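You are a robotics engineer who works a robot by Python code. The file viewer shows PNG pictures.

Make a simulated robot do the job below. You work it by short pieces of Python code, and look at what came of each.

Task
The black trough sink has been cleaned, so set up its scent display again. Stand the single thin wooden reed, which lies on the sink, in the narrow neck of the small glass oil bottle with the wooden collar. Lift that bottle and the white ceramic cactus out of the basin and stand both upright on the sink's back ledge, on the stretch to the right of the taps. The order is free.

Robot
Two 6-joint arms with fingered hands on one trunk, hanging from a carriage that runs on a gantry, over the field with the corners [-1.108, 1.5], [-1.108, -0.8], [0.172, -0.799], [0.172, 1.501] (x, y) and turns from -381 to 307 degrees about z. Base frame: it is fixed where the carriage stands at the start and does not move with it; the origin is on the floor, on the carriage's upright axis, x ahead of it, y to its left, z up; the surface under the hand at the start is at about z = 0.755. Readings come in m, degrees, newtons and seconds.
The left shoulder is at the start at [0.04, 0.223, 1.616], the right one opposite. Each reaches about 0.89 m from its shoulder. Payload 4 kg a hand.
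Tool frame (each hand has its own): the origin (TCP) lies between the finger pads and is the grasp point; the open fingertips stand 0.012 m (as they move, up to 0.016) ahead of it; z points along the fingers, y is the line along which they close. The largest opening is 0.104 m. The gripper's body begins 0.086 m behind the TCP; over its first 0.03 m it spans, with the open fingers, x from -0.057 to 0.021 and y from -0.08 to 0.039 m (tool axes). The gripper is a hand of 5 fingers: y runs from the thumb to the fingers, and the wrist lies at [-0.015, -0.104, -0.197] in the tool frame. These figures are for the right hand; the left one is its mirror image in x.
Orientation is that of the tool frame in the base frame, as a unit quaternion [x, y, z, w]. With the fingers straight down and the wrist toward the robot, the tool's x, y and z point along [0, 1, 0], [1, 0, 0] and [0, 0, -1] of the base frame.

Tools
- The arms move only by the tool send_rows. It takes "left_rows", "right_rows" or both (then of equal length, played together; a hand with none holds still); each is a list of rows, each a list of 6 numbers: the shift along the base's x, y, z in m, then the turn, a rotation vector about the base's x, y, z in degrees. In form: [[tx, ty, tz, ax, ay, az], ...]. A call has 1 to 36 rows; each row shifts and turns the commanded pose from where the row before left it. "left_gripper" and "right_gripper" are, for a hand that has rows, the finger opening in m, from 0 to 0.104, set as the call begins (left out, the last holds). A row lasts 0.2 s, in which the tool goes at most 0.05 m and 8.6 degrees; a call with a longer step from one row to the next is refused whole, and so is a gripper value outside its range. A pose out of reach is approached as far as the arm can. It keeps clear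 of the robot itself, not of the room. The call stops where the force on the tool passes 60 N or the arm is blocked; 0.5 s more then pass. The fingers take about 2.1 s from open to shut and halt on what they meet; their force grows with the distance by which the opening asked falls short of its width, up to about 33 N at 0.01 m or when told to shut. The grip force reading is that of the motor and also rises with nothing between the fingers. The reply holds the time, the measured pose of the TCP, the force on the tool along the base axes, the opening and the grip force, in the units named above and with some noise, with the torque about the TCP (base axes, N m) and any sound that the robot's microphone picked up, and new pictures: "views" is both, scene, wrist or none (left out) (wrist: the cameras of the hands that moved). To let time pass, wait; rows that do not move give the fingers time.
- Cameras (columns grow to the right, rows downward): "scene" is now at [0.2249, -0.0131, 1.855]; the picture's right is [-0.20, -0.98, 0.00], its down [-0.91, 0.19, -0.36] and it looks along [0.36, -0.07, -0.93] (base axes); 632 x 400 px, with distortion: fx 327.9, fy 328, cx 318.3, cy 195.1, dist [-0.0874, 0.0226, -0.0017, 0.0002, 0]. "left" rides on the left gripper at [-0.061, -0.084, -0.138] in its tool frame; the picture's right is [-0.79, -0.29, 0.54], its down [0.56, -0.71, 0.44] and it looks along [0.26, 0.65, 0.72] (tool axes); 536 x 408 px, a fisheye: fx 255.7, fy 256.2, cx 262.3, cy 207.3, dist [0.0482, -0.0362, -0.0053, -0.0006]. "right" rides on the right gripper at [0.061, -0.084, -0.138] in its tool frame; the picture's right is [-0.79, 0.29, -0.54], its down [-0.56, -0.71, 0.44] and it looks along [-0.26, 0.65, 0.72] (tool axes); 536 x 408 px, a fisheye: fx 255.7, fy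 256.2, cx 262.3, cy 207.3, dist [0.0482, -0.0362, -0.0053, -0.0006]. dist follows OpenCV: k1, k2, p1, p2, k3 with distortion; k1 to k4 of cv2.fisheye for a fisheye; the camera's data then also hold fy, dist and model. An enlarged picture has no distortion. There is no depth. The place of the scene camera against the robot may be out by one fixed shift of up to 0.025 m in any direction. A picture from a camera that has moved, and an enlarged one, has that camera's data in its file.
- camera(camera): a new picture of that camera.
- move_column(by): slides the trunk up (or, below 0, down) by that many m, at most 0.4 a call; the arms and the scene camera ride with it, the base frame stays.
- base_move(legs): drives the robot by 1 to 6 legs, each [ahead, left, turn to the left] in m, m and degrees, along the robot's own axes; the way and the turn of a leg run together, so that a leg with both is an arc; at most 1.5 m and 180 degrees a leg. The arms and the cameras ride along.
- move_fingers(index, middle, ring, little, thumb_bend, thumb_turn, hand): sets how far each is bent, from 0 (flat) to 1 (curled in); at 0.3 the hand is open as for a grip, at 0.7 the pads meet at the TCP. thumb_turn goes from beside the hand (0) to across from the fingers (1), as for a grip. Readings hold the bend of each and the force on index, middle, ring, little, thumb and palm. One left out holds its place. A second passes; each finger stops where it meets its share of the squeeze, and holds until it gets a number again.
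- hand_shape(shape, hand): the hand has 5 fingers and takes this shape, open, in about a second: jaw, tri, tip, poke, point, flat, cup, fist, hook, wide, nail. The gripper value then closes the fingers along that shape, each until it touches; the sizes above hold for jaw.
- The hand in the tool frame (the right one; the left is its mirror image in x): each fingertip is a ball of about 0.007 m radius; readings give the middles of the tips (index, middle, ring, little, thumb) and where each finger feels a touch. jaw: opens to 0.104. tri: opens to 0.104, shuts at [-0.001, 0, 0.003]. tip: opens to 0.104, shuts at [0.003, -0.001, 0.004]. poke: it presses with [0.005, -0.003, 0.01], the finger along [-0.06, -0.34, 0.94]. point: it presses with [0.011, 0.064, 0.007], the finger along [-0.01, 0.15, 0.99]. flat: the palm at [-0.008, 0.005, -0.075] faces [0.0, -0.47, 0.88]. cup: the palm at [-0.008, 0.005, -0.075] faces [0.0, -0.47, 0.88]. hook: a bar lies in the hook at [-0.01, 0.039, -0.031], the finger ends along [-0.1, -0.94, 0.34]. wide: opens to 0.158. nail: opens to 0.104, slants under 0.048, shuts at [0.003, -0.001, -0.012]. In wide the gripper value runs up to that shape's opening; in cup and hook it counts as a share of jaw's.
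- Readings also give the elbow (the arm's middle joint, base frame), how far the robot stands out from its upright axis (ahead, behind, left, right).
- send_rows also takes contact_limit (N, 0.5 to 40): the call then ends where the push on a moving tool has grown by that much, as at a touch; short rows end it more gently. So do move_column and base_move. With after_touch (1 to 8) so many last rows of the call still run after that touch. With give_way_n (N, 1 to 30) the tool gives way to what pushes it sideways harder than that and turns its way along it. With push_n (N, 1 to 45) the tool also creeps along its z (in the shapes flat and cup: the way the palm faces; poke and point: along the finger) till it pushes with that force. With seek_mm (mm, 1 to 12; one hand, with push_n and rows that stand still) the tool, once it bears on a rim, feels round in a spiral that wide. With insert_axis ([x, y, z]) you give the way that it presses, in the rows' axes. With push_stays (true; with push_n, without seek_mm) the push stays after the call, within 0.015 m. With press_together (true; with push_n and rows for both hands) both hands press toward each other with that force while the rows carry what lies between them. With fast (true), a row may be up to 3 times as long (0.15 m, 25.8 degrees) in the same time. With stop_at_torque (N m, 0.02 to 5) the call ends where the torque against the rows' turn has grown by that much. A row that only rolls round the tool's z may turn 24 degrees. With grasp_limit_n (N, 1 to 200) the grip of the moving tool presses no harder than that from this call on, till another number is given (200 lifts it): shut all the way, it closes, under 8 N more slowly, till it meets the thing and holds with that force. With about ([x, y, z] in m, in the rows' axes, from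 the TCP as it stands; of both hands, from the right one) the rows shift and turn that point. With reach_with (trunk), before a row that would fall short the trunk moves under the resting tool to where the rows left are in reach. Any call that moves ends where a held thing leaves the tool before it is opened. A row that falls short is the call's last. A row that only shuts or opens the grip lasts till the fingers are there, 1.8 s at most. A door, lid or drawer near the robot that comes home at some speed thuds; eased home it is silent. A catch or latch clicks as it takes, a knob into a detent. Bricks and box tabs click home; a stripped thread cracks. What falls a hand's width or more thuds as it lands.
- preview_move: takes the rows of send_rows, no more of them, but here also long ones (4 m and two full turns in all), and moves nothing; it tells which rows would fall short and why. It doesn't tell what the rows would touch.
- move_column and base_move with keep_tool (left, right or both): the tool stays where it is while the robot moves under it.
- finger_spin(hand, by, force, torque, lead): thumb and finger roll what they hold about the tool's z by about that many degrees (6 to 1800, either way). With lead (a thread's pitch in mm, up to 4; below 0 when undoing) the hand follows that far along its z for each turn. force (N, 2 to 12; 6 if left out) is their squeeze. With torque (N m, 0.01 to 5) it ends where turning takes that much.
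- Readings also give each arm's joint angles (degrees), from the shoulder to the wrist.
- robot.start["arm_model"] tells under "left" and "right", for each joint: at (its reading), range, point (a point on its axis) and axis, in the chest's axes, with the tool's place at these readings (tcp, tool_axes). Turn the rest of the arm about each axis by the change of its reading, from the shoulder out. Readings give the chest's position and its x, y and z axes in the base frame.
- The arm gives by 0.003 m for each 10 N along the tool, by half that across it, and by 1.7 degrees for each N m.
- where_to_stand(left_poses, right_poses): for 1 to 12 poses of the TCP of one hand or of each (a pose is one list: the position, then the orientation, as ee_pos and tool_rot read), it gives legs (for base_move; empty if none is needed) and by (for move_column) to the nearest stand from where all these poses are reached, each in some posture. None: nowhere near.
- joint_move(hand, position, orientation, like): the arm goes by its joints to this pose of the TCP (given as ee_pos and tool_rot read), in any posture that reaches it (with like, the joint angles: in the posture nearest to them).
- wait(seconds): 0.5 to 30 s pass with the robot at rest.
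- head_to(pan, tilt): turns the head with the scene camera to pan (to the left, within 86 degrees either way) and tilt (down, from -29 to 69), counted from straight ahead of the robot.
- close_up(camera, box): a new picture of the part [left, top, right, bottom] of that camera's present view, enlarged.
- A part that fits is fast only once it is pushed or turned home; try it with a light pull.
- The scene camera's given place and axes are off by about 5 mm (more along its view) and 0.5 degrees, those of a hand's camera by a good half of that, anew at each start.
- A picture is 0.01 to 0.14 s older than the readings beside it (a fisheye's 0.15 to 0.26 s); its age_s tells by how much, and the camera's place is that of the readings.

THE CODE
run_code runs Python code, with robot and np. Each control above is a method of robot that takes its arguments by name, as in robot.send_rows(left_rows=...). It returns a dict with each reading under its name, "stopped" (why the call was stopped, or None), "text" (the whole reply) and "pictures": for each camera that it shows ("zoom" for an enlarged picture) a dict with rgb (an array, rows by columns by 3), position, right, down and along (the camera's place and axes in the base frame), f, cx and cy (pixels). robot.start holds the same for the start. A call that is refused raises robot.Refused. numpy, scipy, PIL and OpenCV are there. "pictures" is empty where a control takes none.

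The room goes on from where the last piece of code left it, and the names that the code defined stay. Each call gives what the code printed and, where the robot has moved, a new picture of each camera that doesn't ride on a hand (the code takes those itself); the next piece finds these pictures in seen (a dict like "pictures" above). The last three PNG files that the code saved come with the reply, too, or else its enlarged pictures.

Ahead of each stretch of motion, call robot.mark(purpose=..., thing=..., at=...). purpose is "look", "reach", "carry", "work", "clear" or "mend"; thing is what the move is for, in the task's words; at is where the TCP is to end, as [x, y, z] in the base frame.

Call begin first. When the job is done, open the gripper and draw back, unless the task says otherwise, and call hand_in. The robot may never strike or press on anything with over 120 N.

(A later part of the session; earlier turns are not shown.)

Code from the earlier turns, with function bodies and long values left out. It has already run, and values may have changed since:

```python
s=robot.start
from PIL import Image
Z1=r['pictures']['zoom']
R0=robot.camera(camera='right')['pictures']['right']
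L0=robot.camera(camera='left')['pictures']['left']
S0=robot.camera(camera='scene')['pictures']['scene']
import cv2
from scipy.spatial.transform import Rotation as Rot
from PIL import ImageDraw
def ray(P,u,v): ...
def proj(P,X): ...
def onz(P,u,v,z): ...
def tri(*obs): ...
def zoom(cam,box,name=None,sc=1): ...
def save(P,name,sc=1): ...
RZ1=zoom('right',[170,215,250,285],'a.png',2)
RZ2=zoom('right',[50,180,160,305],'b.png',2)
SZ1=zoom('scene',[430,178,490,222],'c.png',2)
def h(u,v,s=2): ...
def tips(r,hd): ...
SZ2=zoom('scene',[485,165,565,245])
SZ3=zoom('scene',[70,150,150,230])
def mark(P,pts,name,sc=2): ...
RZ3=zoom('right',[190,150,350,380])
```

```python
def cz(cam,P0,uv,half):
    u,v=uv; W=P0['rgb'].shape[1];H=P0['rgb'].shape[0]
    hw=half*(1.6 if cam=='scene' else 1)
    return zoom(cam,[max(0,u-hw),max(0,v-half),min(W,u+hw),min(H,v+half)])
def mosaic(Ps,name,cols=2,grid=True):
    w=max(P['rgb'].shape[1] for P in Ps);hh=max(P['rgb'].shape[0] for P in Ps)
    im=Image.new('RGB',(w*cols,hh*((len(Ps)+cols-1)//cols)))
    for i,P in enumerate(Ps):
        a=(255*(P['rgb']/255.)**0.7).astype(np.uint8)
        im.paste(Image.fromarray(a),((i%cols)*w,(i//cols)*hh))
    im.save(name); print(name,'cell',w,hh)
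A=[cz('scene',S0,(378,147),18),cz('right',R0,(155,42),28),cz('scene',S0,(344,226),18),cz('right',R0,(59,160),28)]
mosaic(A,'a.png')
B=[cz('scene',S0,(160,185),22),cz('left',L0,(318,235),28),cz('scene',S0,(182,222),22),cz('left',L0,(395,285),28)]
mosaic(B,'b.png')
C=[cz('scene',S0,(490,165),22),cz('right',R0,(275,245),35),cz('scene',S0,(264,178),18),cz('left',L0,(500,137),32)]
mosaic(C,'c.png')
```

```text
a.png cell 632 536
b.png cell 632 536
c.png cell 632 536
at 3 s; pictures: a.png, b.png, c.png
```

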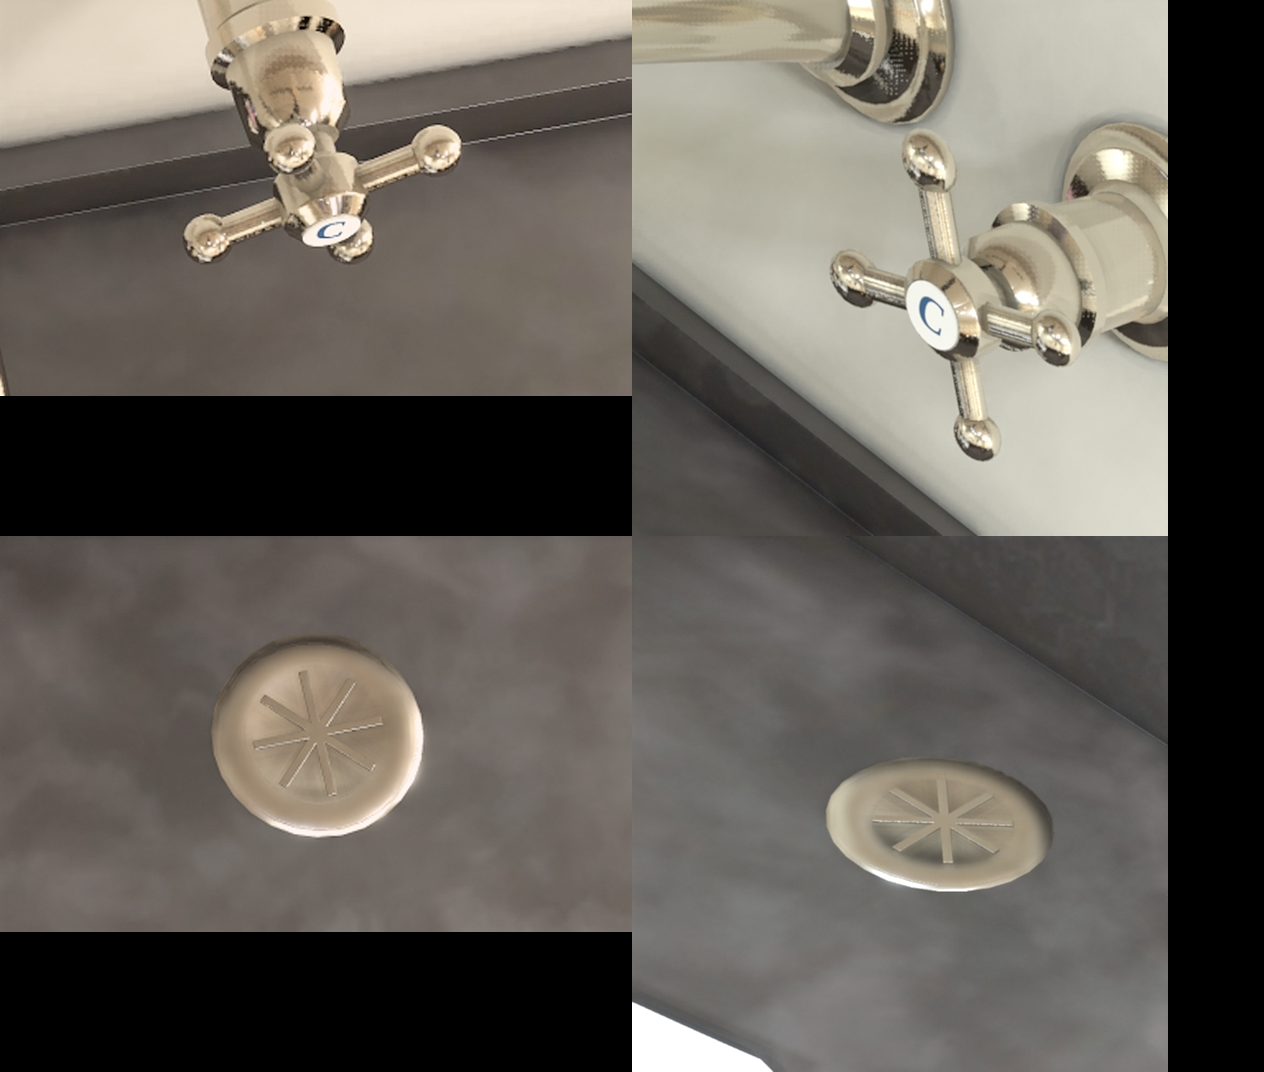

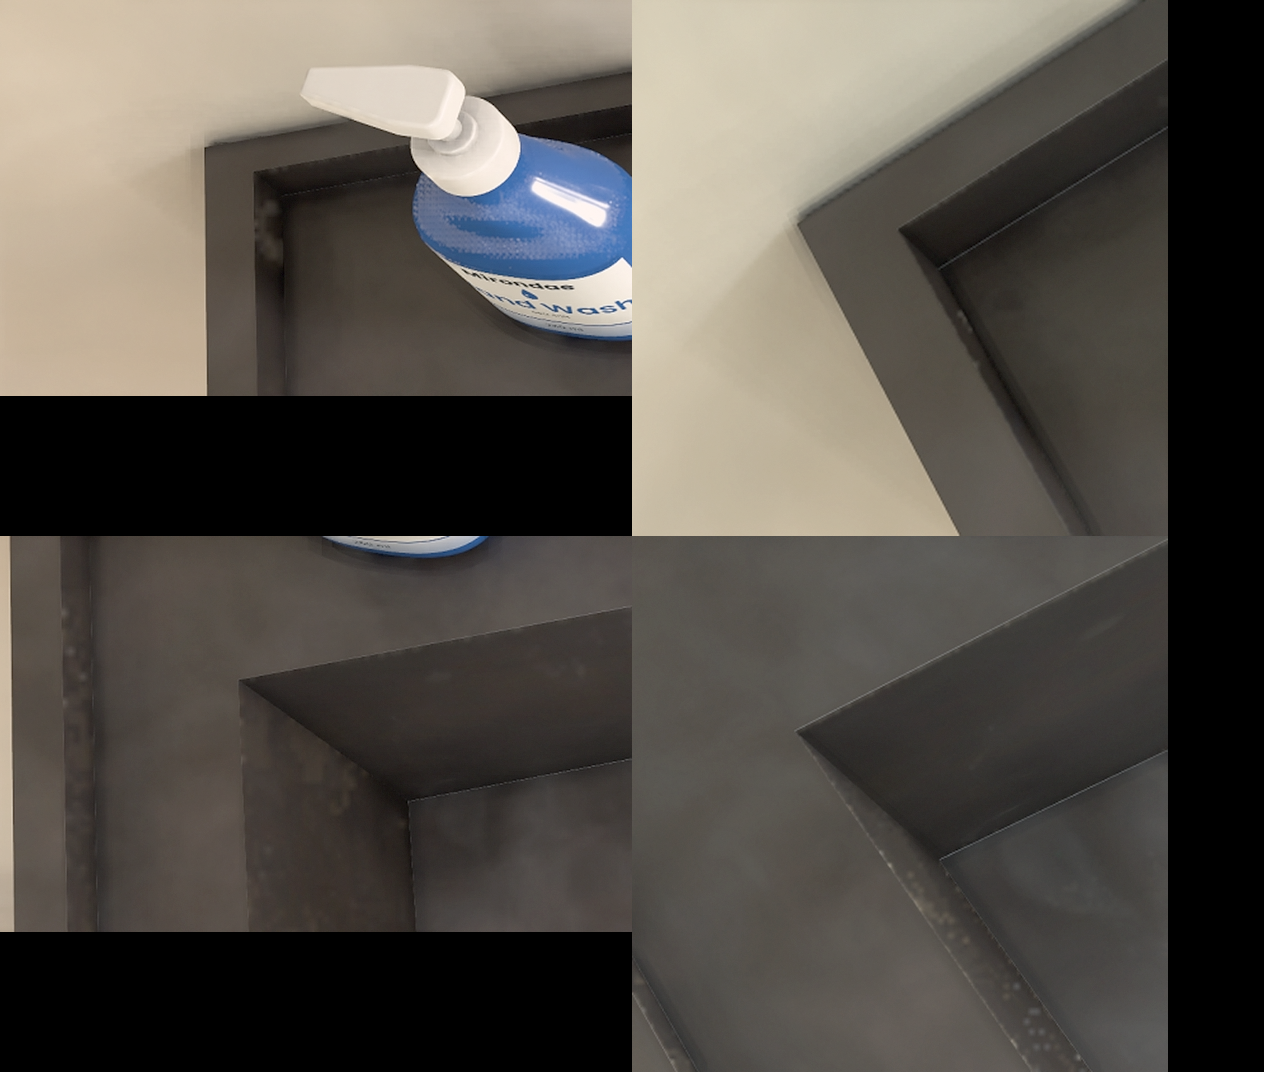

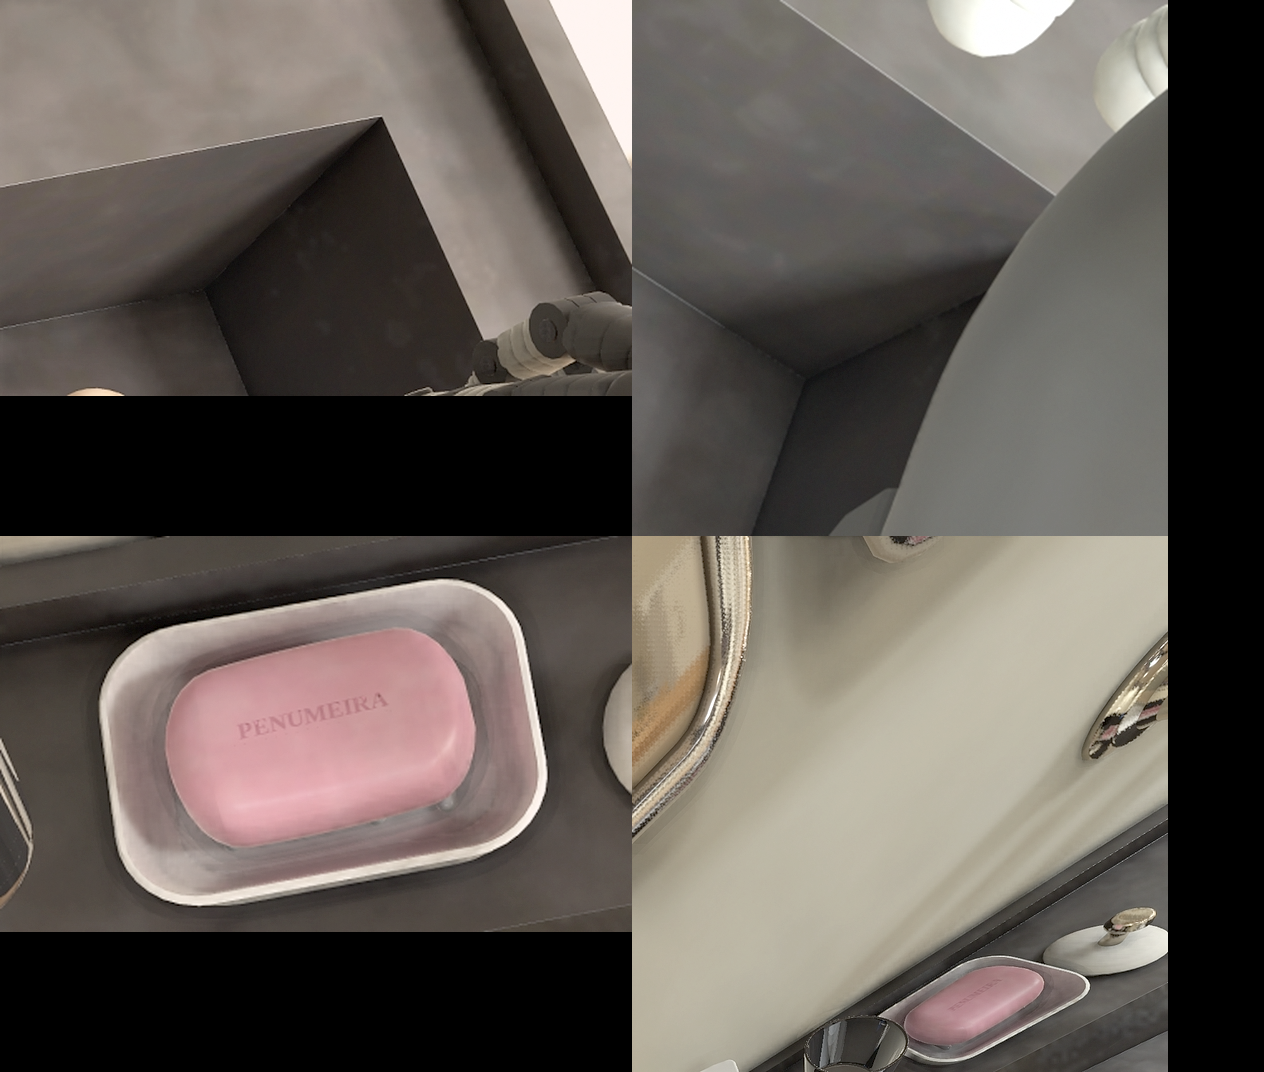

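```python
from scipy.optimize import least_squares
OBS={ # name: [(cam,P,u,v)]
'mouth':[('right',RZ1,*h(729,377)),('scene',SZ1,*h(751,267))],
'reedF':[('right',RZ2,*h(935,162)),('scene',Z1,186.5,141.5)],
'reedN':[('right',RZ2,*h(257,888)),('scene',Z1,248,345)],
'C':[('scene',A[0],331,231),('right',A[1],931-632,315)],
'tapR':[('scene',A[0],437,149),('right',A[1],1055-632,339)],
'tapL':[('scene',A[0],208,238),('right',A[1],855-632,278)],
'tapT':[('scene',A[0],289,148),('right',A[1],929-632,160)],
'drain':[('scene',A[2],318,734-536),('right',A[3],944-632,822-536)],
'outBL':[('scene',B[0],205,148),('left',B[1],797-632,226)],
'inBL':[('scene',B[0],254,171),('left',B[1],899-632,230)],
'ledgeBL':[('scene',B[0],283,196),('left',B[1],941-632,269)],
'basinTopBL':[('scene',B[2],240,680-536),('left',B[3],796-632,732-536)],
'basinBotBL':[('scene',B[2],408,801-536),('left',B[3],940-632,860-536)],
'basinBotBR':[('scene',C[0],206,291),('right',C[1],806-632,379)],
'soap':[('scene',C[2],313,715-536),('left',C[3],974-632,996-536)],
}
tr=tips(s,'right');tl=tips(s,'left')
KN=[('scene',SZ2,*h(382,252),tr[0]),('scene',SZ2,*h(625,688),tr[4]),('scene',SZ3,*h(692,205),tl[0]),('scene',SZ3,*h(630,636),tl[4]),
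    ('right',RZ3,*h(519,187),tr[0]),('right',RZ3,*h(598,245),tr[1])]
def corr(P,c):
    # c: offset(3) and rotvec(3) in camera axes
    M=np.array([P['right'],P['down'],P['along']]).T
    Q=dict(P); Q['position']=P['position']+M@c[:3]; M2=M@Rot.from_rotvec(c[3:]).as_matrix()
    Q['right'],Q['down'],Q['along']=M2.T; return Q
cams=['scene','right','left'];names=list(OBS)
for o in (RZ1,RZ2,A[1],A[3],C[1],RZ3): print(o['along'],end=' ')
def angres(P,u,v,X):
    o,d=ray(P,u,v); w=X-o; w=w/np.linalg.norm(w); return np.cross(d,w)
def res(x):
    cc={c:x[6*i:6*i+6] for i,c in enumerate(cams)}; X={n:x[18+3*i:21+3*i] for i,n in enumerate(names)}
    r=[]
    for n in names:
        for c,P,u,v in OBS[n]: r+=list(angres(corr(P,cc[c]),u,v,X[n])/0.0008)
    for c,P,u,v,Xk in KN: r+=list(angres(corr(P,cc[c]),u,v,Xk)/(0.003 if c=='scene' else 0.008))
    r+=list(cc['scene'][:3]/0.015)+list(cc['scene'][3:]/0.007)
    for c in ('right','left'): r+=list(cc[c][:3]/0.0025)+list(cc[c][3:]/0.004)
    r+=[(X['reedF'][2]-X['reedN'][2])/0.001,(X['basinBotBL'][2]-X['basinBotBR'][2])/0.002,(X['reedF'][2]-0.002-X['basinBotBR'][2])/0.002,(X['tapR'][2]-X['tapL'][2])/0.003,(X['ledgeBL'][2]-X['basinTopBL'][2])/0.001]
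    return np.array(r)
x0=np.concatenate([np.zeros(18)]+[tri(*[o[1:] for o in OBS[n]])[0] for n in names])
sol=least_squares(res,x0,x_scale=0.01); x=sol.x
print('\ncost',sol.cost); CC={c:x[6*i:6*i+6] for i,c in enumerate(cams)}
for c in cams: print(c,CC[c][:3],np.degrees(CC[c][3:]))
cov=np.linalg.inv(sol.jac.T@sol.jac); sd=np.sqrt(np.diag(cov))
for i,n in enumerate(names): print(n,x[18+3*i:21+3*i],sd[18+3*i:21+3*i])
```

```text
[ 0.6455 -0.258  -0.7189] [ 0.6455 -0.258  -0.7189] [ 0.6455 -0.258  -0.7189] [ 0.6455 -0.258  -0.7189] [ 0.6455 -0.258  -0.7189] [ 0.6455 -0.258  -0.7189] 
cost 38.23088332819427
scene [ 0.0113  0.009  -0.017 ] [-0.0595  0.1334  0.0602]
right [ 0.0005 -0.0016  0.0004] [ 0.0424 -0.0109 -0.0225]
left [-0.0009  0.0003 -0.0017] [-0.1508  0.0198 -0.0645]
mouth [ 0.483  -0.5626  0.9122] [0.0022 0.0018 0.0035]
reedF [ 0.5514 -0.378   0.7613] [0.0022 0.0016 0.0033]
reedN [ 0.2841 -0.3774  0.7611] [0.0017 0.0015 0.0033]
C [ 0.612  -0.2786  1.0635] [0.0021 0.0014 0.0024]
tapR [ 0.6237 -0.3065  1.0752] [0.0021 0.0014 0.0023]
tapL [ 0.6216 -0.2511  1.0517] [0.0021 0.0014 0.0024]
tapT [ 0.6226 -0.2656  1.0919] [0.0021 0.0015 0.0023]
drain [ 0.4966 -0.1733  0.7606] [0.0021 0.0015 0.0038]
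outBL [0.7329 0.4371 0.9189] [0.0038 0.0027 0.0055]
inBL [0.7186 0.4185 0.9198] [0.0034 0.0025 0.0051]
ledgeBL [0.7187 0.4184 0.8965] [0.0029 0.0024 0.004 ]
basinTopBL [0.5993 0.3666 0.8964] [0.0021 0.002  0.0039]
basinBotBL [0.5892 0.3561 0.7578] [0.0022 0.0022 0.0036]
basinBotBR [ 0.5851 -0.7177  0.7584] [0.0027 0.003  0.0034]
soap [0.6579 0.061  0.936 ] [0.0022 0.0016 0.003 ]
at 3 s; pictures: none, as the robot has not moved
```

```python
def K_(P,cam): return corr(P,CC[cam])
D=[cz('scene',S0,(284,228),22),zoom('right',[0,48,50,135]),cz('scene',S0,(348,186),14),cz('right',R0,(70,50),20)]
mosaic(D,'a.png')
E=[cz('scene',S0,(495,60),24),cz('right',R0,(385,40),38),cz('scene',S0,(368,115),14),cz('right',R0,(190,30),25)]
mosaic(E,'b.png')
Dl=zoom('left',[490,170,536,270],'c.png',1)
```

```text
a.png cell 632 536
b.png cell 632 536
at 3 s; pictures: a.png, b.png, c.png
```

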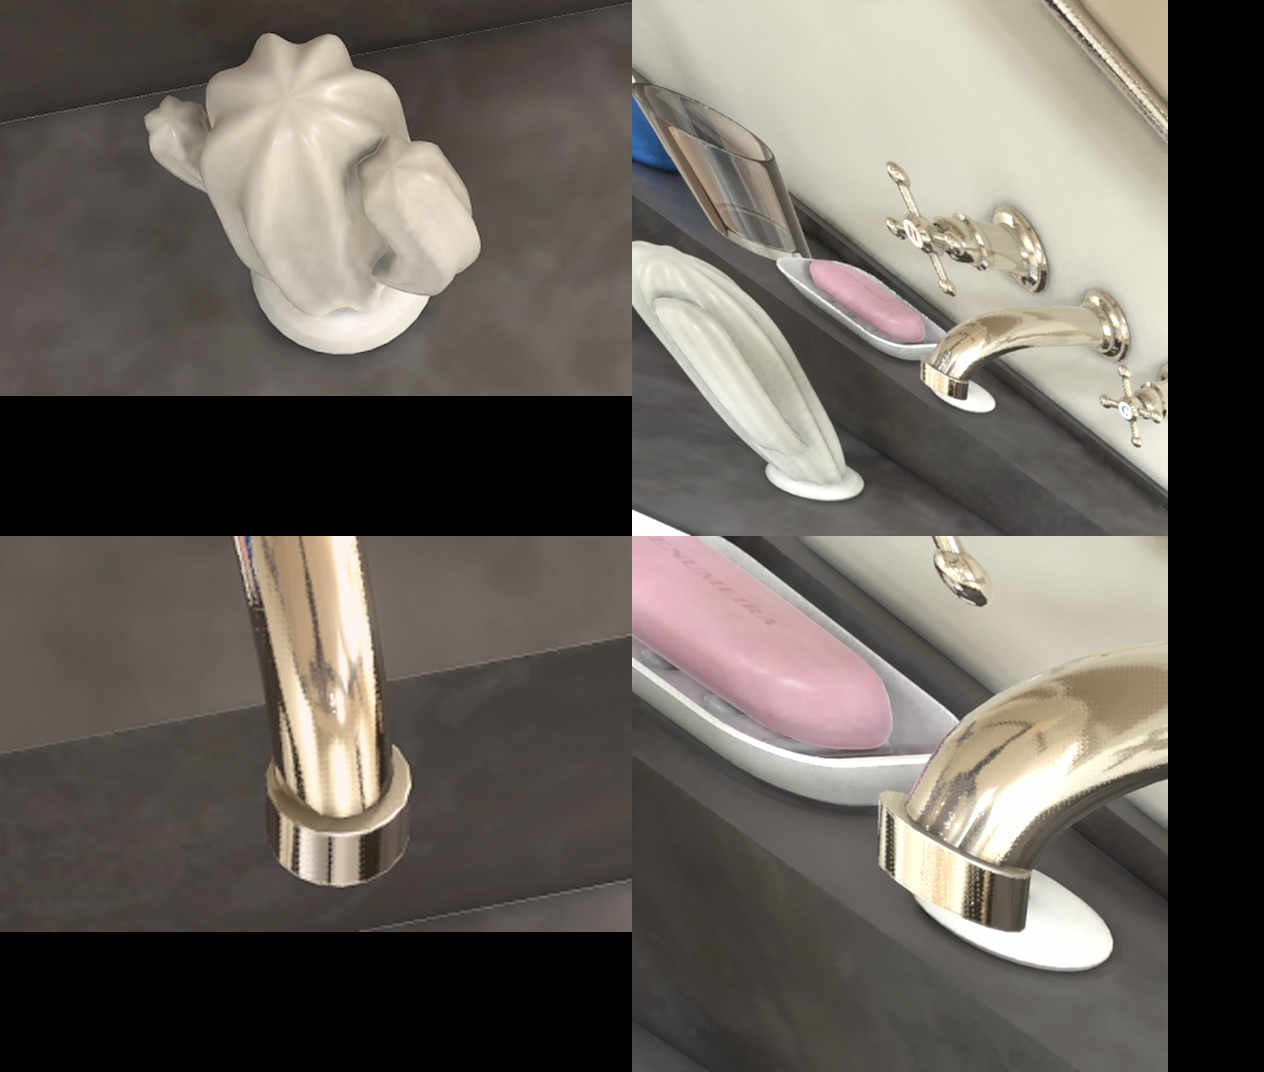

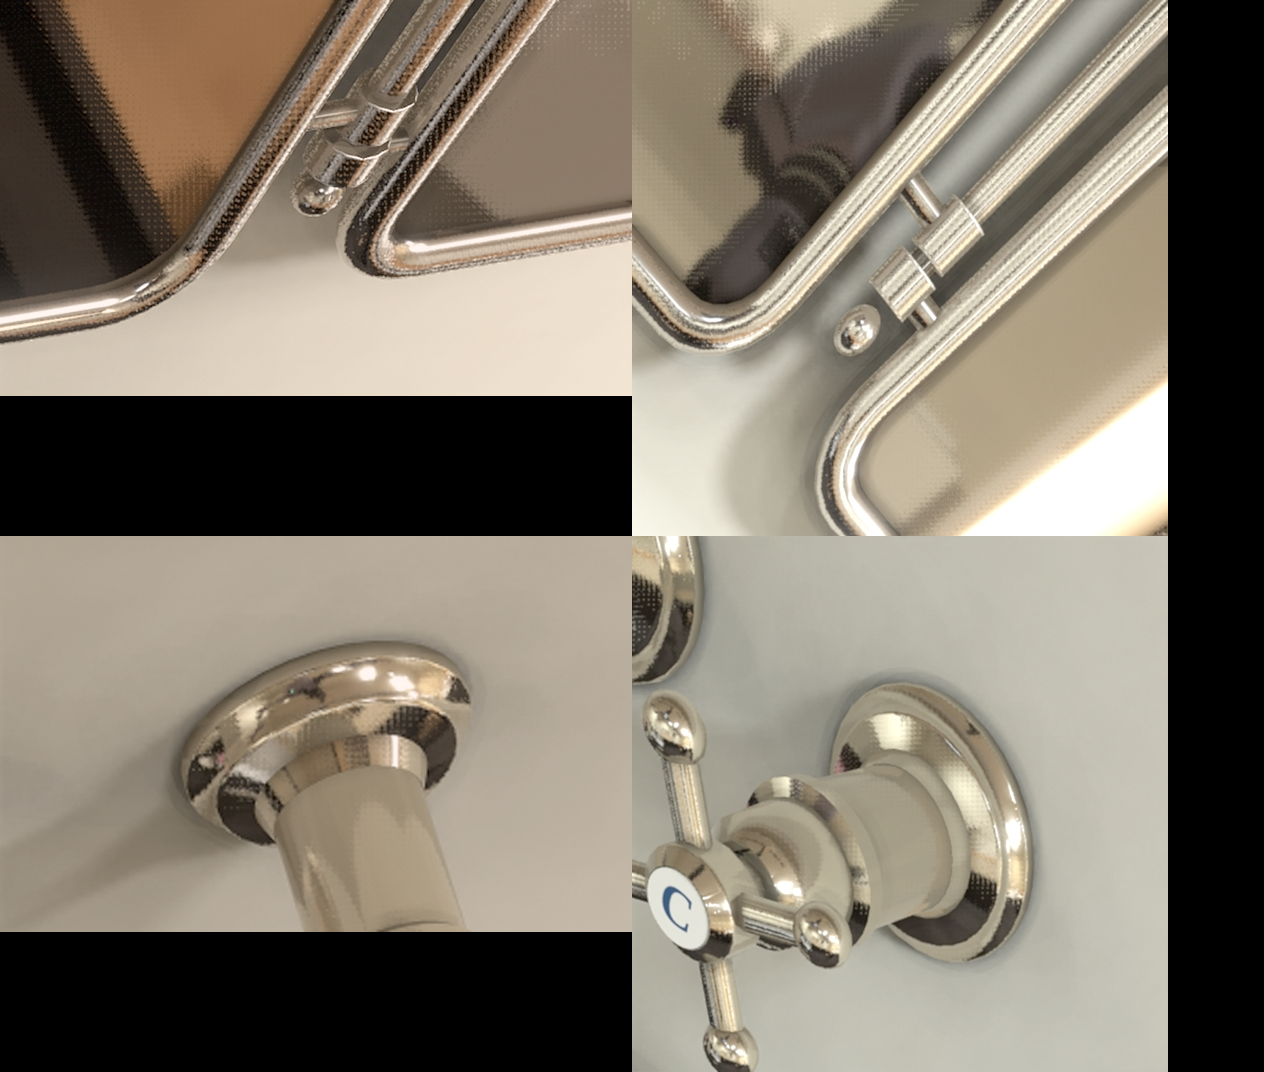

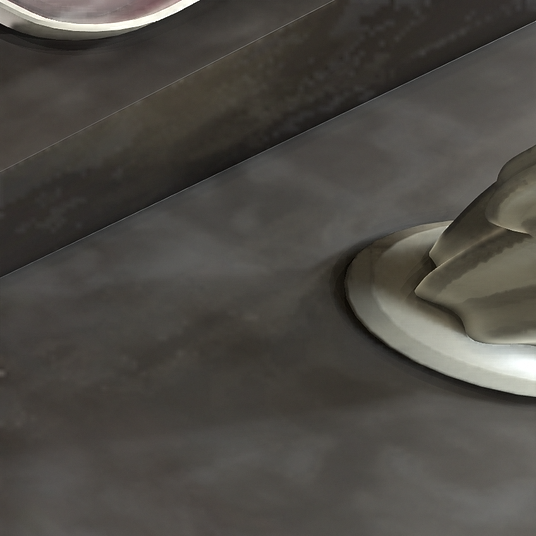

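```python
sc=lambda P:K_(P,'scene'); rc=lambda P:K_(P,'right')
print('cactus top',tri((sc(D[0]),288,100),(rc(D[1]),655-632,252)))
print('cactus base',tri((sc(D[0]),341,280),(rc(D[1]),815-632,479)), onz(sc(D[0]),341,282,0.762),onz(rc(D[1]),815-632,479,0.762))
print('base edge',onz(sc(D[0]),341,354,0.76),onz(sc(D[0]),251,280,0.76),onz(sc(D[0]),430,290,0.76))
print('big arm top',tri((sc(D[0]),406,178),(rc(D[1]),668-632,303)))
print('spout',tri((sc(D[2]),339,810-536),(rc(D[3]),955-632,868-536)))
print('hinge ball',tri((sc(E[0]),315,195),(rc(E[1]),857-632,329)))
print('flange',tri((sc(E[2]),327,735-536),(rc(E[3]),930-632,822-536)))
S0c=sc(S0)
for nm,uv,z in [('rim FL',(306,743),.919),('rim FR',(1152,550),.919),('rim BR',(1007,233),.919),('ledge corner',(995,312),.896),('towel1',(731,511),.80),('towel1b',(731,511),.76),('towelR front',(813,657),.92),('floor FR',(1018,514),.758),('floor FL',(398,645),.758),('rim front in',(900,604),.919),('rim front out',(900,615),.919)]:
    print(nm,onz(S0c,*h(*uv),z))
print('towel corner',tri((S0c,*h(731,511)),(rc(R0),*h(77,412))),tri((S0c,*h(749,516)),(rc(R0),*h(87,439))))
def onx(P,u,v,x):
    o,d=ray(P,u,v); return o+d*(x-o[0])/d[0]
for xx in (.70,.72): print('mirror bottom',onx(S0c,*h(800,170),xx),onx(S0c,*h(945,146),xx),onx(rc(R0),*h(640,35),xx), 'side',onx(S0c,*h(1010,135),xx),onx(S0c,*h(1160,113),xx))
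print('side mirror corner',tri((S0c,*h(1163,112)),(rc(R0),*h(925,318))))
for z in (.9,.92,.94,.96): print(z,'small arm',onz(sc(D[0]),172,125,z),'top',onz(sc(D[0]),288,100,z),'L',onz(sc(D[0]),204,130,z),'R',onz(sc(D[0]),400,100,z))
```

```text
cactus top (array([0.4994, 0.0282, 0.9773]), [0.0026, 0.0026])
cactus base (array([0.4992, 0.0304, 0.7607]), [0.0024, 0.0024]) [0.4957 0.031  0.762 ] [0.5012 0.0292 0.762 ]
base edge [0.4682 0.0358 0.76  ] [0.504  0.0653 0.76  ] [ 0.4861 -0.0024  0.76  ]
big arm top (array([ 0.4712, -0.0047,  0.9668]), [0.0008, 0.0008])
spout (array([ 0.5204, -0.1738,  1.0284]), [0.0002, 0.0002])
hinge ball (array([ 0.693 , -0.5595,  1.2744]), [0.0014, 0.0014])
flange (array([ 0.729 , -0.2786,  1.0653]), [0.0001, 0.0001])
rim FL [0.1619 0.4373 0.919 ]
rim FR [ 0.1637 -0.7982  0.919 ]
rim BR [ 0.73   -0.7985  0.919 ]
ledge corner [ 0.5955 -0.7284  0.896 ]
towel1 [ 0.3755 -0.2145  0.8   ]
towel1b [ 0.3817 -0.2217  0.76  ]
towelR front [ 0.1377 -0.2536  0.92  ]
floor FR [ 0.2699 -0.714   0.758 ]
floor FL [0.2751 0.3566 0.758 ]
rim front in [ 0.1784 -0.3947  0.919 ]
rim front out [ 0.1641 -0.3899  0.919 ]
towel corner (array([ 0.3813, -0.2203,  0.7683]), [0.0009, 0.0009]) (array([ 0.3674, -0.2485,  0.7663]), [0.0011, 0.0011])
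mirror bottom [ 0.7    -0.3286  1.2207] [ 0.7    -0.5224  1.2254] [ 0.7    -0.4634  1.2263] side [ 0.7    -0.6132  1.2289] [ 0.7    -0.8395  1.2308]
mirror bottom [ 0.72   -0.3411  1.1944] [ 0.72   -0.5428  1.1993] [ 0.72   -0.4629  1.2238] side [ 0.72   -0.6373  1.2029] [ 0.72   -0.8728  1.2049]
side mirror corner (array([ 0.6864, -0.8208,  1.2496]), [0.0002, 0.0002])
0.9 small arm [0.5266 0.0728 0.9   ] top [0.5275 0.0318 0.9   ] L [0.5226 0.0621 0.9   ] R [ 0.5197 -0.0065  0.9   ]
0.92 small arm [0.52   0.0708 0.92  ] top [0.5209 0.0307 0.92  ] L [0.5161 0.0604 0.92  ] R [ 0.5133 -0.0068  0.92  ]
0.94 small arm [0.5134 0.0689 0.94  ] top [0.5143 0.0296 0.94  ] L [0.5096 0.0587 0.94  ] R [ 0.5068 -0.0071  0.94  ]
0.96 small arm [0.5068 0.0669 0.96  ] top [0.5077 0.0285 0.96  ] L [0.5031 0.057  0.96  ] R [ 0.5004 -0.0074  0.96  ]
at 3 s; pictures: none, as the robot has not moved
```

```python
AM=s['arm_model']
def fk(hd,q,chest,full=False):
    m=AM[hd]; R=np.eye(3); t=np.zeros(3); pts=[];axs=[]
    for i in range(7):
        a=np.array(m['axis'][i]);p=np.array(m['point'][i]); pts.append(R@p+t+chest); axs.append(R@a)
        if np.linalg.norm(a)<.5: continue
        Ri=Rot.from_rotvec(a/np.linalg.norm(a)*np.radians(q[i]-m['at'][i])).as_matrix()
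        t=t+R@(p-Ri@p); R=R@Ri
    T=np.array(m['tool_axes']).T
    out=(R@np.array(m['tcp'])+t+chest,R@T)
    return out+(np.array(pts),np.array(axs)) if full else out
idx=[0,1,3,4,5,6]
def ik(hd,p,Rm,chest,q0):
    m=AM[hd]; lo=np.array([m['range'][i][0] for i in idx]);hi=np.array([m['range'][i][1] for i in idx])
    def f(z):
        q=np.zeros(7);q[idx]=z; pp,RR=fk(hd,q,chest)
        return np.r_[(pp-p)*10,Rot.from_matrix(RR@Rm.T).as_rotvec()]
    so=least_squares(f,np.clip(np.array(q0)[idx],lo+.1,hi-.1),bounds=(lo,hi),x_scale=30)
    q=np.zeros(7);q[idx]=so.x; return q,np.linalg.norm(so.fun)
def ori(y,z):
    z=np.array(z,float);z/=np.linalg.norm(z);y=np.array(y,float);y-=z*(y@z);y/=np.linalg.norm(y);return np.array([np.cross(y,z),y,z]).T
ch0=np.array(s['chest position'])
_,_,pl,al=fk('left',s['left_joint angles'],ch0,True);_,_,pr,ar=fk('right',s['right_joint angles'],ch0,True)
print(pl,al,pr,ar,sep='\n')
W1=zoom('scene',[0,140,150,320]);W2=zoom('scene',[490,160,632,320])
mark(sc(W1),list(pl[3:])+[pl[5]+al[5]*.05,pl[5]-al[5]*.05,pl[6]+al[6]*.05,pl[6]-al[6]*.05,L0['position']],'a.png');mark(sc(W2),list(pr[3:])+[pr[5]+ar[5]*.05,pr[5]-ar[5]*.05,pr[6]+ar[6]*.05,R0['position']],'b.png')
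print(W1['f'],W2['f'])
```

```text
[[0.0397 0.1523 1.6157]
 [0.0397 0.2229 1.6157]
 [0.0748 0.2585 1.5254]
 [0.1847 0.3417 1.3255]
 [0.2855 0.3599 1.3116]
 [0.4879 0.4393 1.3387]
 [0.521  0.4393 1.2948]]
[[ 0.     -1.      0.    ]
 [ 0.9323  0.      0.3616]
 [ 0.      0.      0.    ]
 [ 0.1248 -0.9385 -0.322 ]
 [-0.986  -0.0812 -0.1456]
 [ 0.0738 -0.9957  0.0554]
 [-0.6019 -0.0003  0.7985]]
[[ 0.0397 -0.1524  1.6157]
 [ 0.0397 -0.2231  1.6157]
 [ 0.0188 -0.3225  1.5975]
 [-0.0101 -0.5545  1.5321]
 [ 0.0559 -0.5625  1.453 ]
 [ 0.2425 -0.552   1.3384]
 [ 0.2756 -0.552   1.2945]]
[[ 0.     -1.      0.    ]
 [-0.6573  0.      0.7535]
 [ 0.      0.      0.    ]
 [ 0.7258 -0.2688  0.6331]
 [ 0.6855  0.2069 -0.6981]
 [ 0.6799 -0.5249  0.5121]
 [ 0.6014 -0.0005 -0.7989]]
667.3 751.7
at 3 s; pictures: a.png, b.png
```

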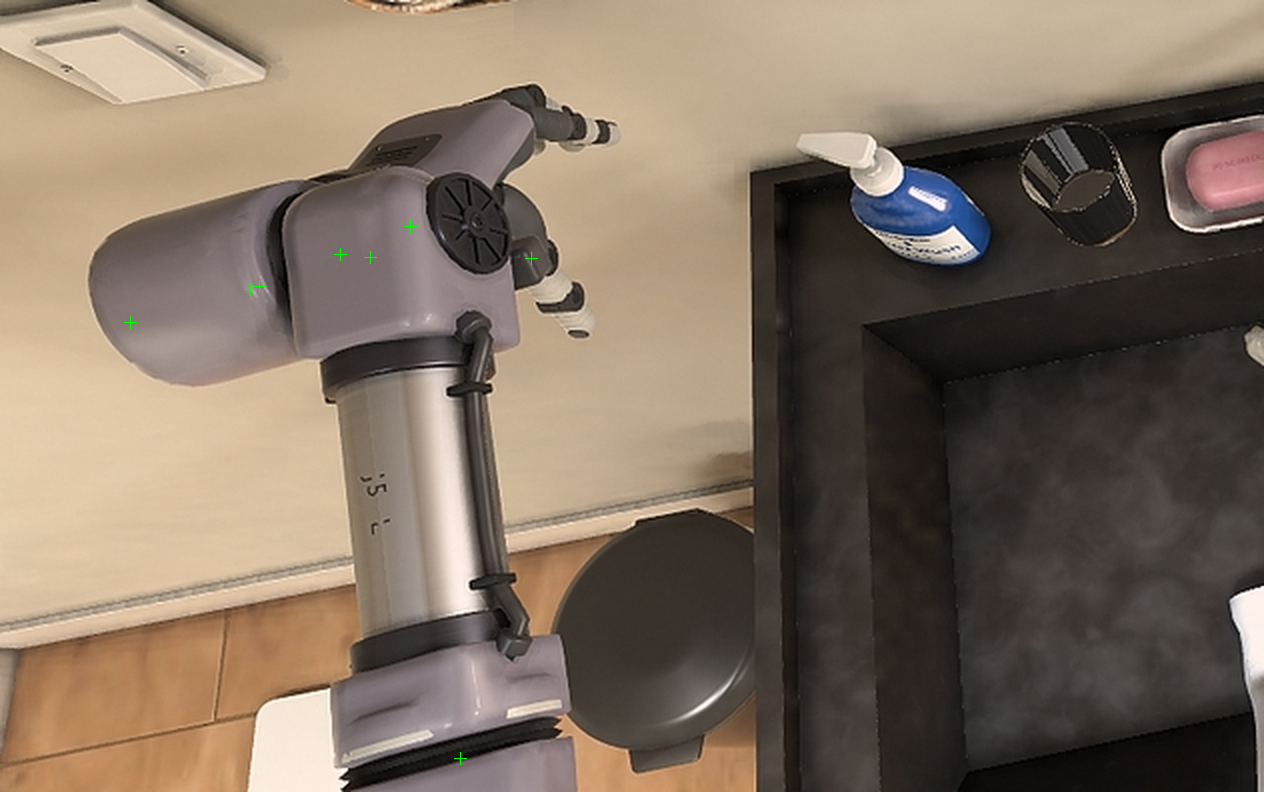

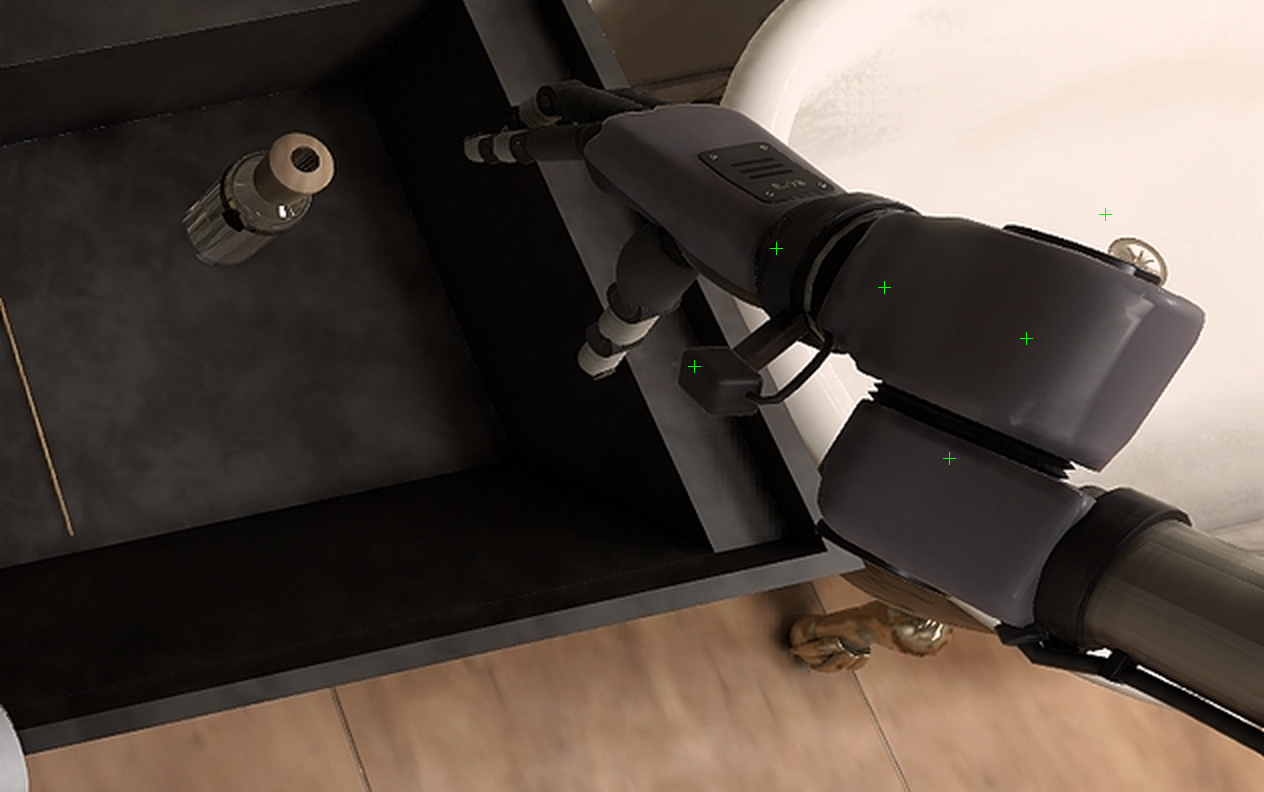

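```python
def segd(X,a,b):
    a=np.array(a,float);b=np.array(b,float);t=np.clip((X-a)@(b-a)/((b-a)@(b-a)),0,1);return np.linalg.norm(X-a-t*(b-a))
def boxd(X,lo,hi):
    d=np.maximum(np.array(lo)-X,X-np.array(hi));return np.linalg.norm(np.maximum(d,0))+min(d.max(),0)
ENV={'spout':lambda X:min(segd(X,[.52,-.174,1.02],[.57,-.174,1.07]),segd(X,[.57,-.174,1.07],[.73,-.174,1.065]))-.017,
'tapR':lambda X:min(segd(X,[.62,-.279,1.064],[.73,-.279,1.064])-.025,boxd(X,[.61,-.315,1.028],[.63,-.243,1.1])),
'tapL':lambda X:min(segd(X,[.62,-.07,1.064],[.73,-.07,1.064])-.025,boxd(X,[.61,-.106,1.028],[.63,-.034,1.1])),
'wall':lambda X:.731-X[0],'mirror':lambda X:boxd(X,[.683,-.9,1.22],[.8,.5,2.2]),
'ledge':lambda X:boxd(X,[.59,-.8,.7],[.74,.44,.896]),'front':lambda X:boxd(X,[.16,-.8,.7],[.2,.44,.92]),'towel':lambda X:boxd(X,[.13,-.27,.7],[.24,.12,.935]),
'sideR':lambda X:boxd(X,[.16,-.8,.7],[.74,-.72,.92]),'sideL':lambda X:boxd(X,[.16,.36,.7],[.74,.44,.92]),
'soap':lambda X:boxd(X,[.61,.12,.89],[.71,.37,1.07])}
def spheres(hd,q,chest):
    p,R,pts,ax=fk(hd,q,chest,True); w=pts[5]; a5=ax[4]; c=pts[4]+a5*((w-pts[4])@a5); off=(c-w)/np.linalg.norm(c-w)
    a7=(pts[6]-w)/np.linalg.norm(pts[6]-w); m=1 if hd=='right' else -1
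    S=[('fore',pts[4]+(c-pts[4])*t,.045) for t in np.linspace(-.4,1,7)]+[('wbox',c+off*.005,.055)]+[('wrist',w+a7*t,.048) for t in(-.025,0.02,.06)]
    S+=[('cam',p+R@np.array([.063*m,-.09,-.146]),.025),('palm',p+R@np.array([-.018*m,-.015,-.095]),.045),('elbow',pts[3],.07)]
    return S
def clear(hd,q,chest,extra={}):
    env={**ENV,**extra}
    L=sorted((round(float(f(X)-r),3),n,k) for n,X,r in spheres(hd,q,chest) for k,f in env.items())
    return L[:2]
rng=np.random.default_rng(0)
def allik(hd,p,Rm,chest,n=14):
    out=[]
    for k in range(n):
        q0=[rng.uniform(a,b) if b>a else 0 for a,b in AM[hd]['range']]
        q,e=ik(hd,np.array(p),Rm,chest,q0)
        if e<2e-3 and not any(np.abs(q-o).max()<2 for o in out): out.append(q)
    return out
def yawdown(deg,tilt=0): # direction of tool y in the plane
    a=np.radians(deg); return ori([np.cos(a),np.sin(a),0],[0,0,-1])
def shake(deg,pitch=0):
    a=np.radians(deg);b=np.radians(pitch); return ori([np.sin(a),-np.cos(a),0],[np.cos(a)*np.cos(b),np.sin(a)*np.cos(b),-np.sin(b)])
cands={'bottle y0':([.483,-.563,.89],yawdown(0)),'bottle y-45':([.483,-.563,.89],yawdown(-45)),
'bottle ledge -45':([.652,-.62,1.03],yawdown(-45)),'bottle ledge 0':([.652,-.62,1.03],yawdown(0)),
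'reed -90':([.48,-.378,.765],yawdown(-90)),'reed +90':([.35,-.378,.765],yawdown(90)),
'cactus -37':([.498,.03,.935],yawdown(-37)),'cactus ledge':([.65,-.45,1.075],yawdown(-50)),
'ins basin hi':([.483,-.563,1.13],shake(10)),'ins basin lo':([.483,-.563,.99],shake(10)),
'ins ledge hi':([.65,-.62,1.27],shake(10)),'ins ledge lo':([.65,-.62,1.13],shake(10))}
np.set_printoptions(precision=3,suppress=True,linewidth=150)
for dz in (-.2,-.3):
    ch=ch0+[0,0,dz]; print('== dz',dz)
    for n,(p,Rm) in cands.items():
        print(n)
        for q in allik('right',p,Rm,ch,10): print('    ',q.round(0),clear('right',q,ch))
```

```text
== dz -0.2
bottle y0
     [   8.   45.    0.   51. -106.   40.  136.] [(0.106, 'palm', 'ledge'), (0.108, 'palm', 'sideR')]
     [  5.  40.   0.  74.  48. -47. -14.] [(0.106, 'palm', 'ledge'), (0.108, 'palm', 'sideR')]
bottle y-45
     [  6.  29.   0.  75.   3. -56.  48.] [(0.113, 'palm', 'ledge'), (0.117, 'fore', 'front')]
     [   7.   44.    0.   70. -159.   52. -139.] [(0.113, 'palm', 'ledge'), (0.123, 'palm', 'sideR')]
bottle ledge -45
     [ 56.  26.   0.  26.  -2. -51.  28.] [(0.037, 'wbox', 'mirror'), (0.042, 'cam', 'mirror')]
bottle ledge 0
reed -90
     [ 21.   0.   0.  39. -41. -67. 109.] [(0.024, 'cam', 'ledge'), (0.043, 'wrist', 'spout')]
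reed +90
     [   9.   30.    0.   40. -111.   78.   49.] [(0.04, 'fore', 'front'), (0.051, 'fore', 'front')]
     [   6.   25.    0.   66.   63.  -83. -108.] [(0.062, 'cam', 'front'), (0.082, 'fore', 'front')]
cactus -37
cactus ledge
     [ 41.  12.   0.  67. -16. -81.  43.] [(0.018, 'cam', 'mirror'), (0.03, 'palm', 'mirror')]
ins basin hi
     [-29.  68.   0. 110. 133.  50.  26.] [(0.153, 'wrist', 'front'), (0.166, 'wrist', 'front')]
     [ -26.   56.    0.   89.  -77.  -37. -131.] [(0.103, 'wbox', 'front'), (0.116, 'fore', 'front')]
ins basin lo
     [-14.  37.   0.  86.  94.  30.  38.] [(0.025, 'wrist', 'front'), (0.056, 'wrist', 'front')]
     [ -11.   39.    0.   61. -122.  -33. -100.] [(0.005, 'wbox', 'front'), (0.017, 'fore', 'front')]
ins ledge hi
     [-62. 123.   0.  74. -32. -52. -94.] [(0.084, 'palm', 'mirror'), (0.132, 'palm', 'wall')]
     [ 18.  43.   0.  75. -29. -18. 158.] [(0.084, 'palm', 'mirror'), (0.132, 'palm', 'wall')]
ins ledge lo
     [ 17.  45.   0.  70. 140.  13.  -8.] [(0.123, 'palm', 'mirror'), (0.132, 'palm', 'wall')]
     [  19.   43.    0.   51. -133.  -11.  -96.] [(0.123, 'palm', 'mirror'), (0.132, 'palm', 'wall')]
== dz -0.3
bottle y0
     [   3.   58.    0.   68. -106.   47.  155.] [(0.106, 'palm', 'ledge'), (0.108, 'palm', 'sideR')]
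     [ -0.  52.   0.  91.  52. -53.   1.] [(0.106, 'palm', 'ledge'), (0.108, 'palm', 'sideR')]
bottle y-45
     [  4.  38.   0.  93.  11. -71.  50.] [(0.066, 'fore', 'front'), (0.072, 'fore', 'front')]
     [   5.   55.    0.   84. -151.   64. -134.] [(0.113, 'palm', 'ledge'), (0.123, 'palm', 'sideR')]
bottle ledge -45
     [ 56.  28.   0.  44.   0. -69.  26.] [(0.035, 'wbox', 'mirror'), (0.042, 'cam', 'mirror')]
bottle ledge 0
     [ 67.  35.   0.  28.  33. -67. -33.] [(0.049, 'palm', 'wall'), (0.051, 'wbox', 'mirror')]
reed -90
     [ 15.   0.   0.  68. -37. -85.  94.] [(-0.027, 'fore', 'towel'), (-0.021, 'fore', 'towel')]
     [ 14.  14.   0.  81. 156.  93. -95.] [(0.003, 'elbow', 'towel'), (0.006, 'fore', 'front')]
reed +90
     [ -3.  35.   0.  92.  72. -88. -90.] [(0.04, 'fore', 'front'), (0.041, 'fore', 'front')]
     [  -0.   38.    0.   67. -104.   84.   67.] [(0.008, 'fore', 'front'), (0.018, 'fore', 'front')]
cactus -37
cactus ledge
     [ 48.  13.   0.  72. -16. -93.  38.] [(0.018, 'cam', 'mirror'), (0.03, 'palm', 'mirror')]
ins basin hi
ins basin lo
     [-24.  57.   0. 105. 125.  42.  24.] [(0.025, 'wrist', 'front'), (0.056, 'wrist', 'front')]
     [ -22.   49.    0.   82.  -89.  -33. -124.] [(-0.007, 'wbox', 'front'), (-0.003, 'fore', 'front')]
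ins ledge hi
     [  25.   65.    0.   83. -163.   30.  -49.] [(0.084, 'palm', 'mirror'), (0.132, 'palm', 'wall')]
     [ -42.  116.    0.   80.  -31.  -40. -110.] [(0.084, 'palm', 'mirror'), (0.132, 'palm', 'wall')]
     [ 25.  47.   0.  86.  -4. -32. 135.] [(0.084, 'palm', 'mirror'), (0.125, 'elbow', 'front')]
ins ledge lo
at 3 s; pictures: none, as the robot has not moved
```

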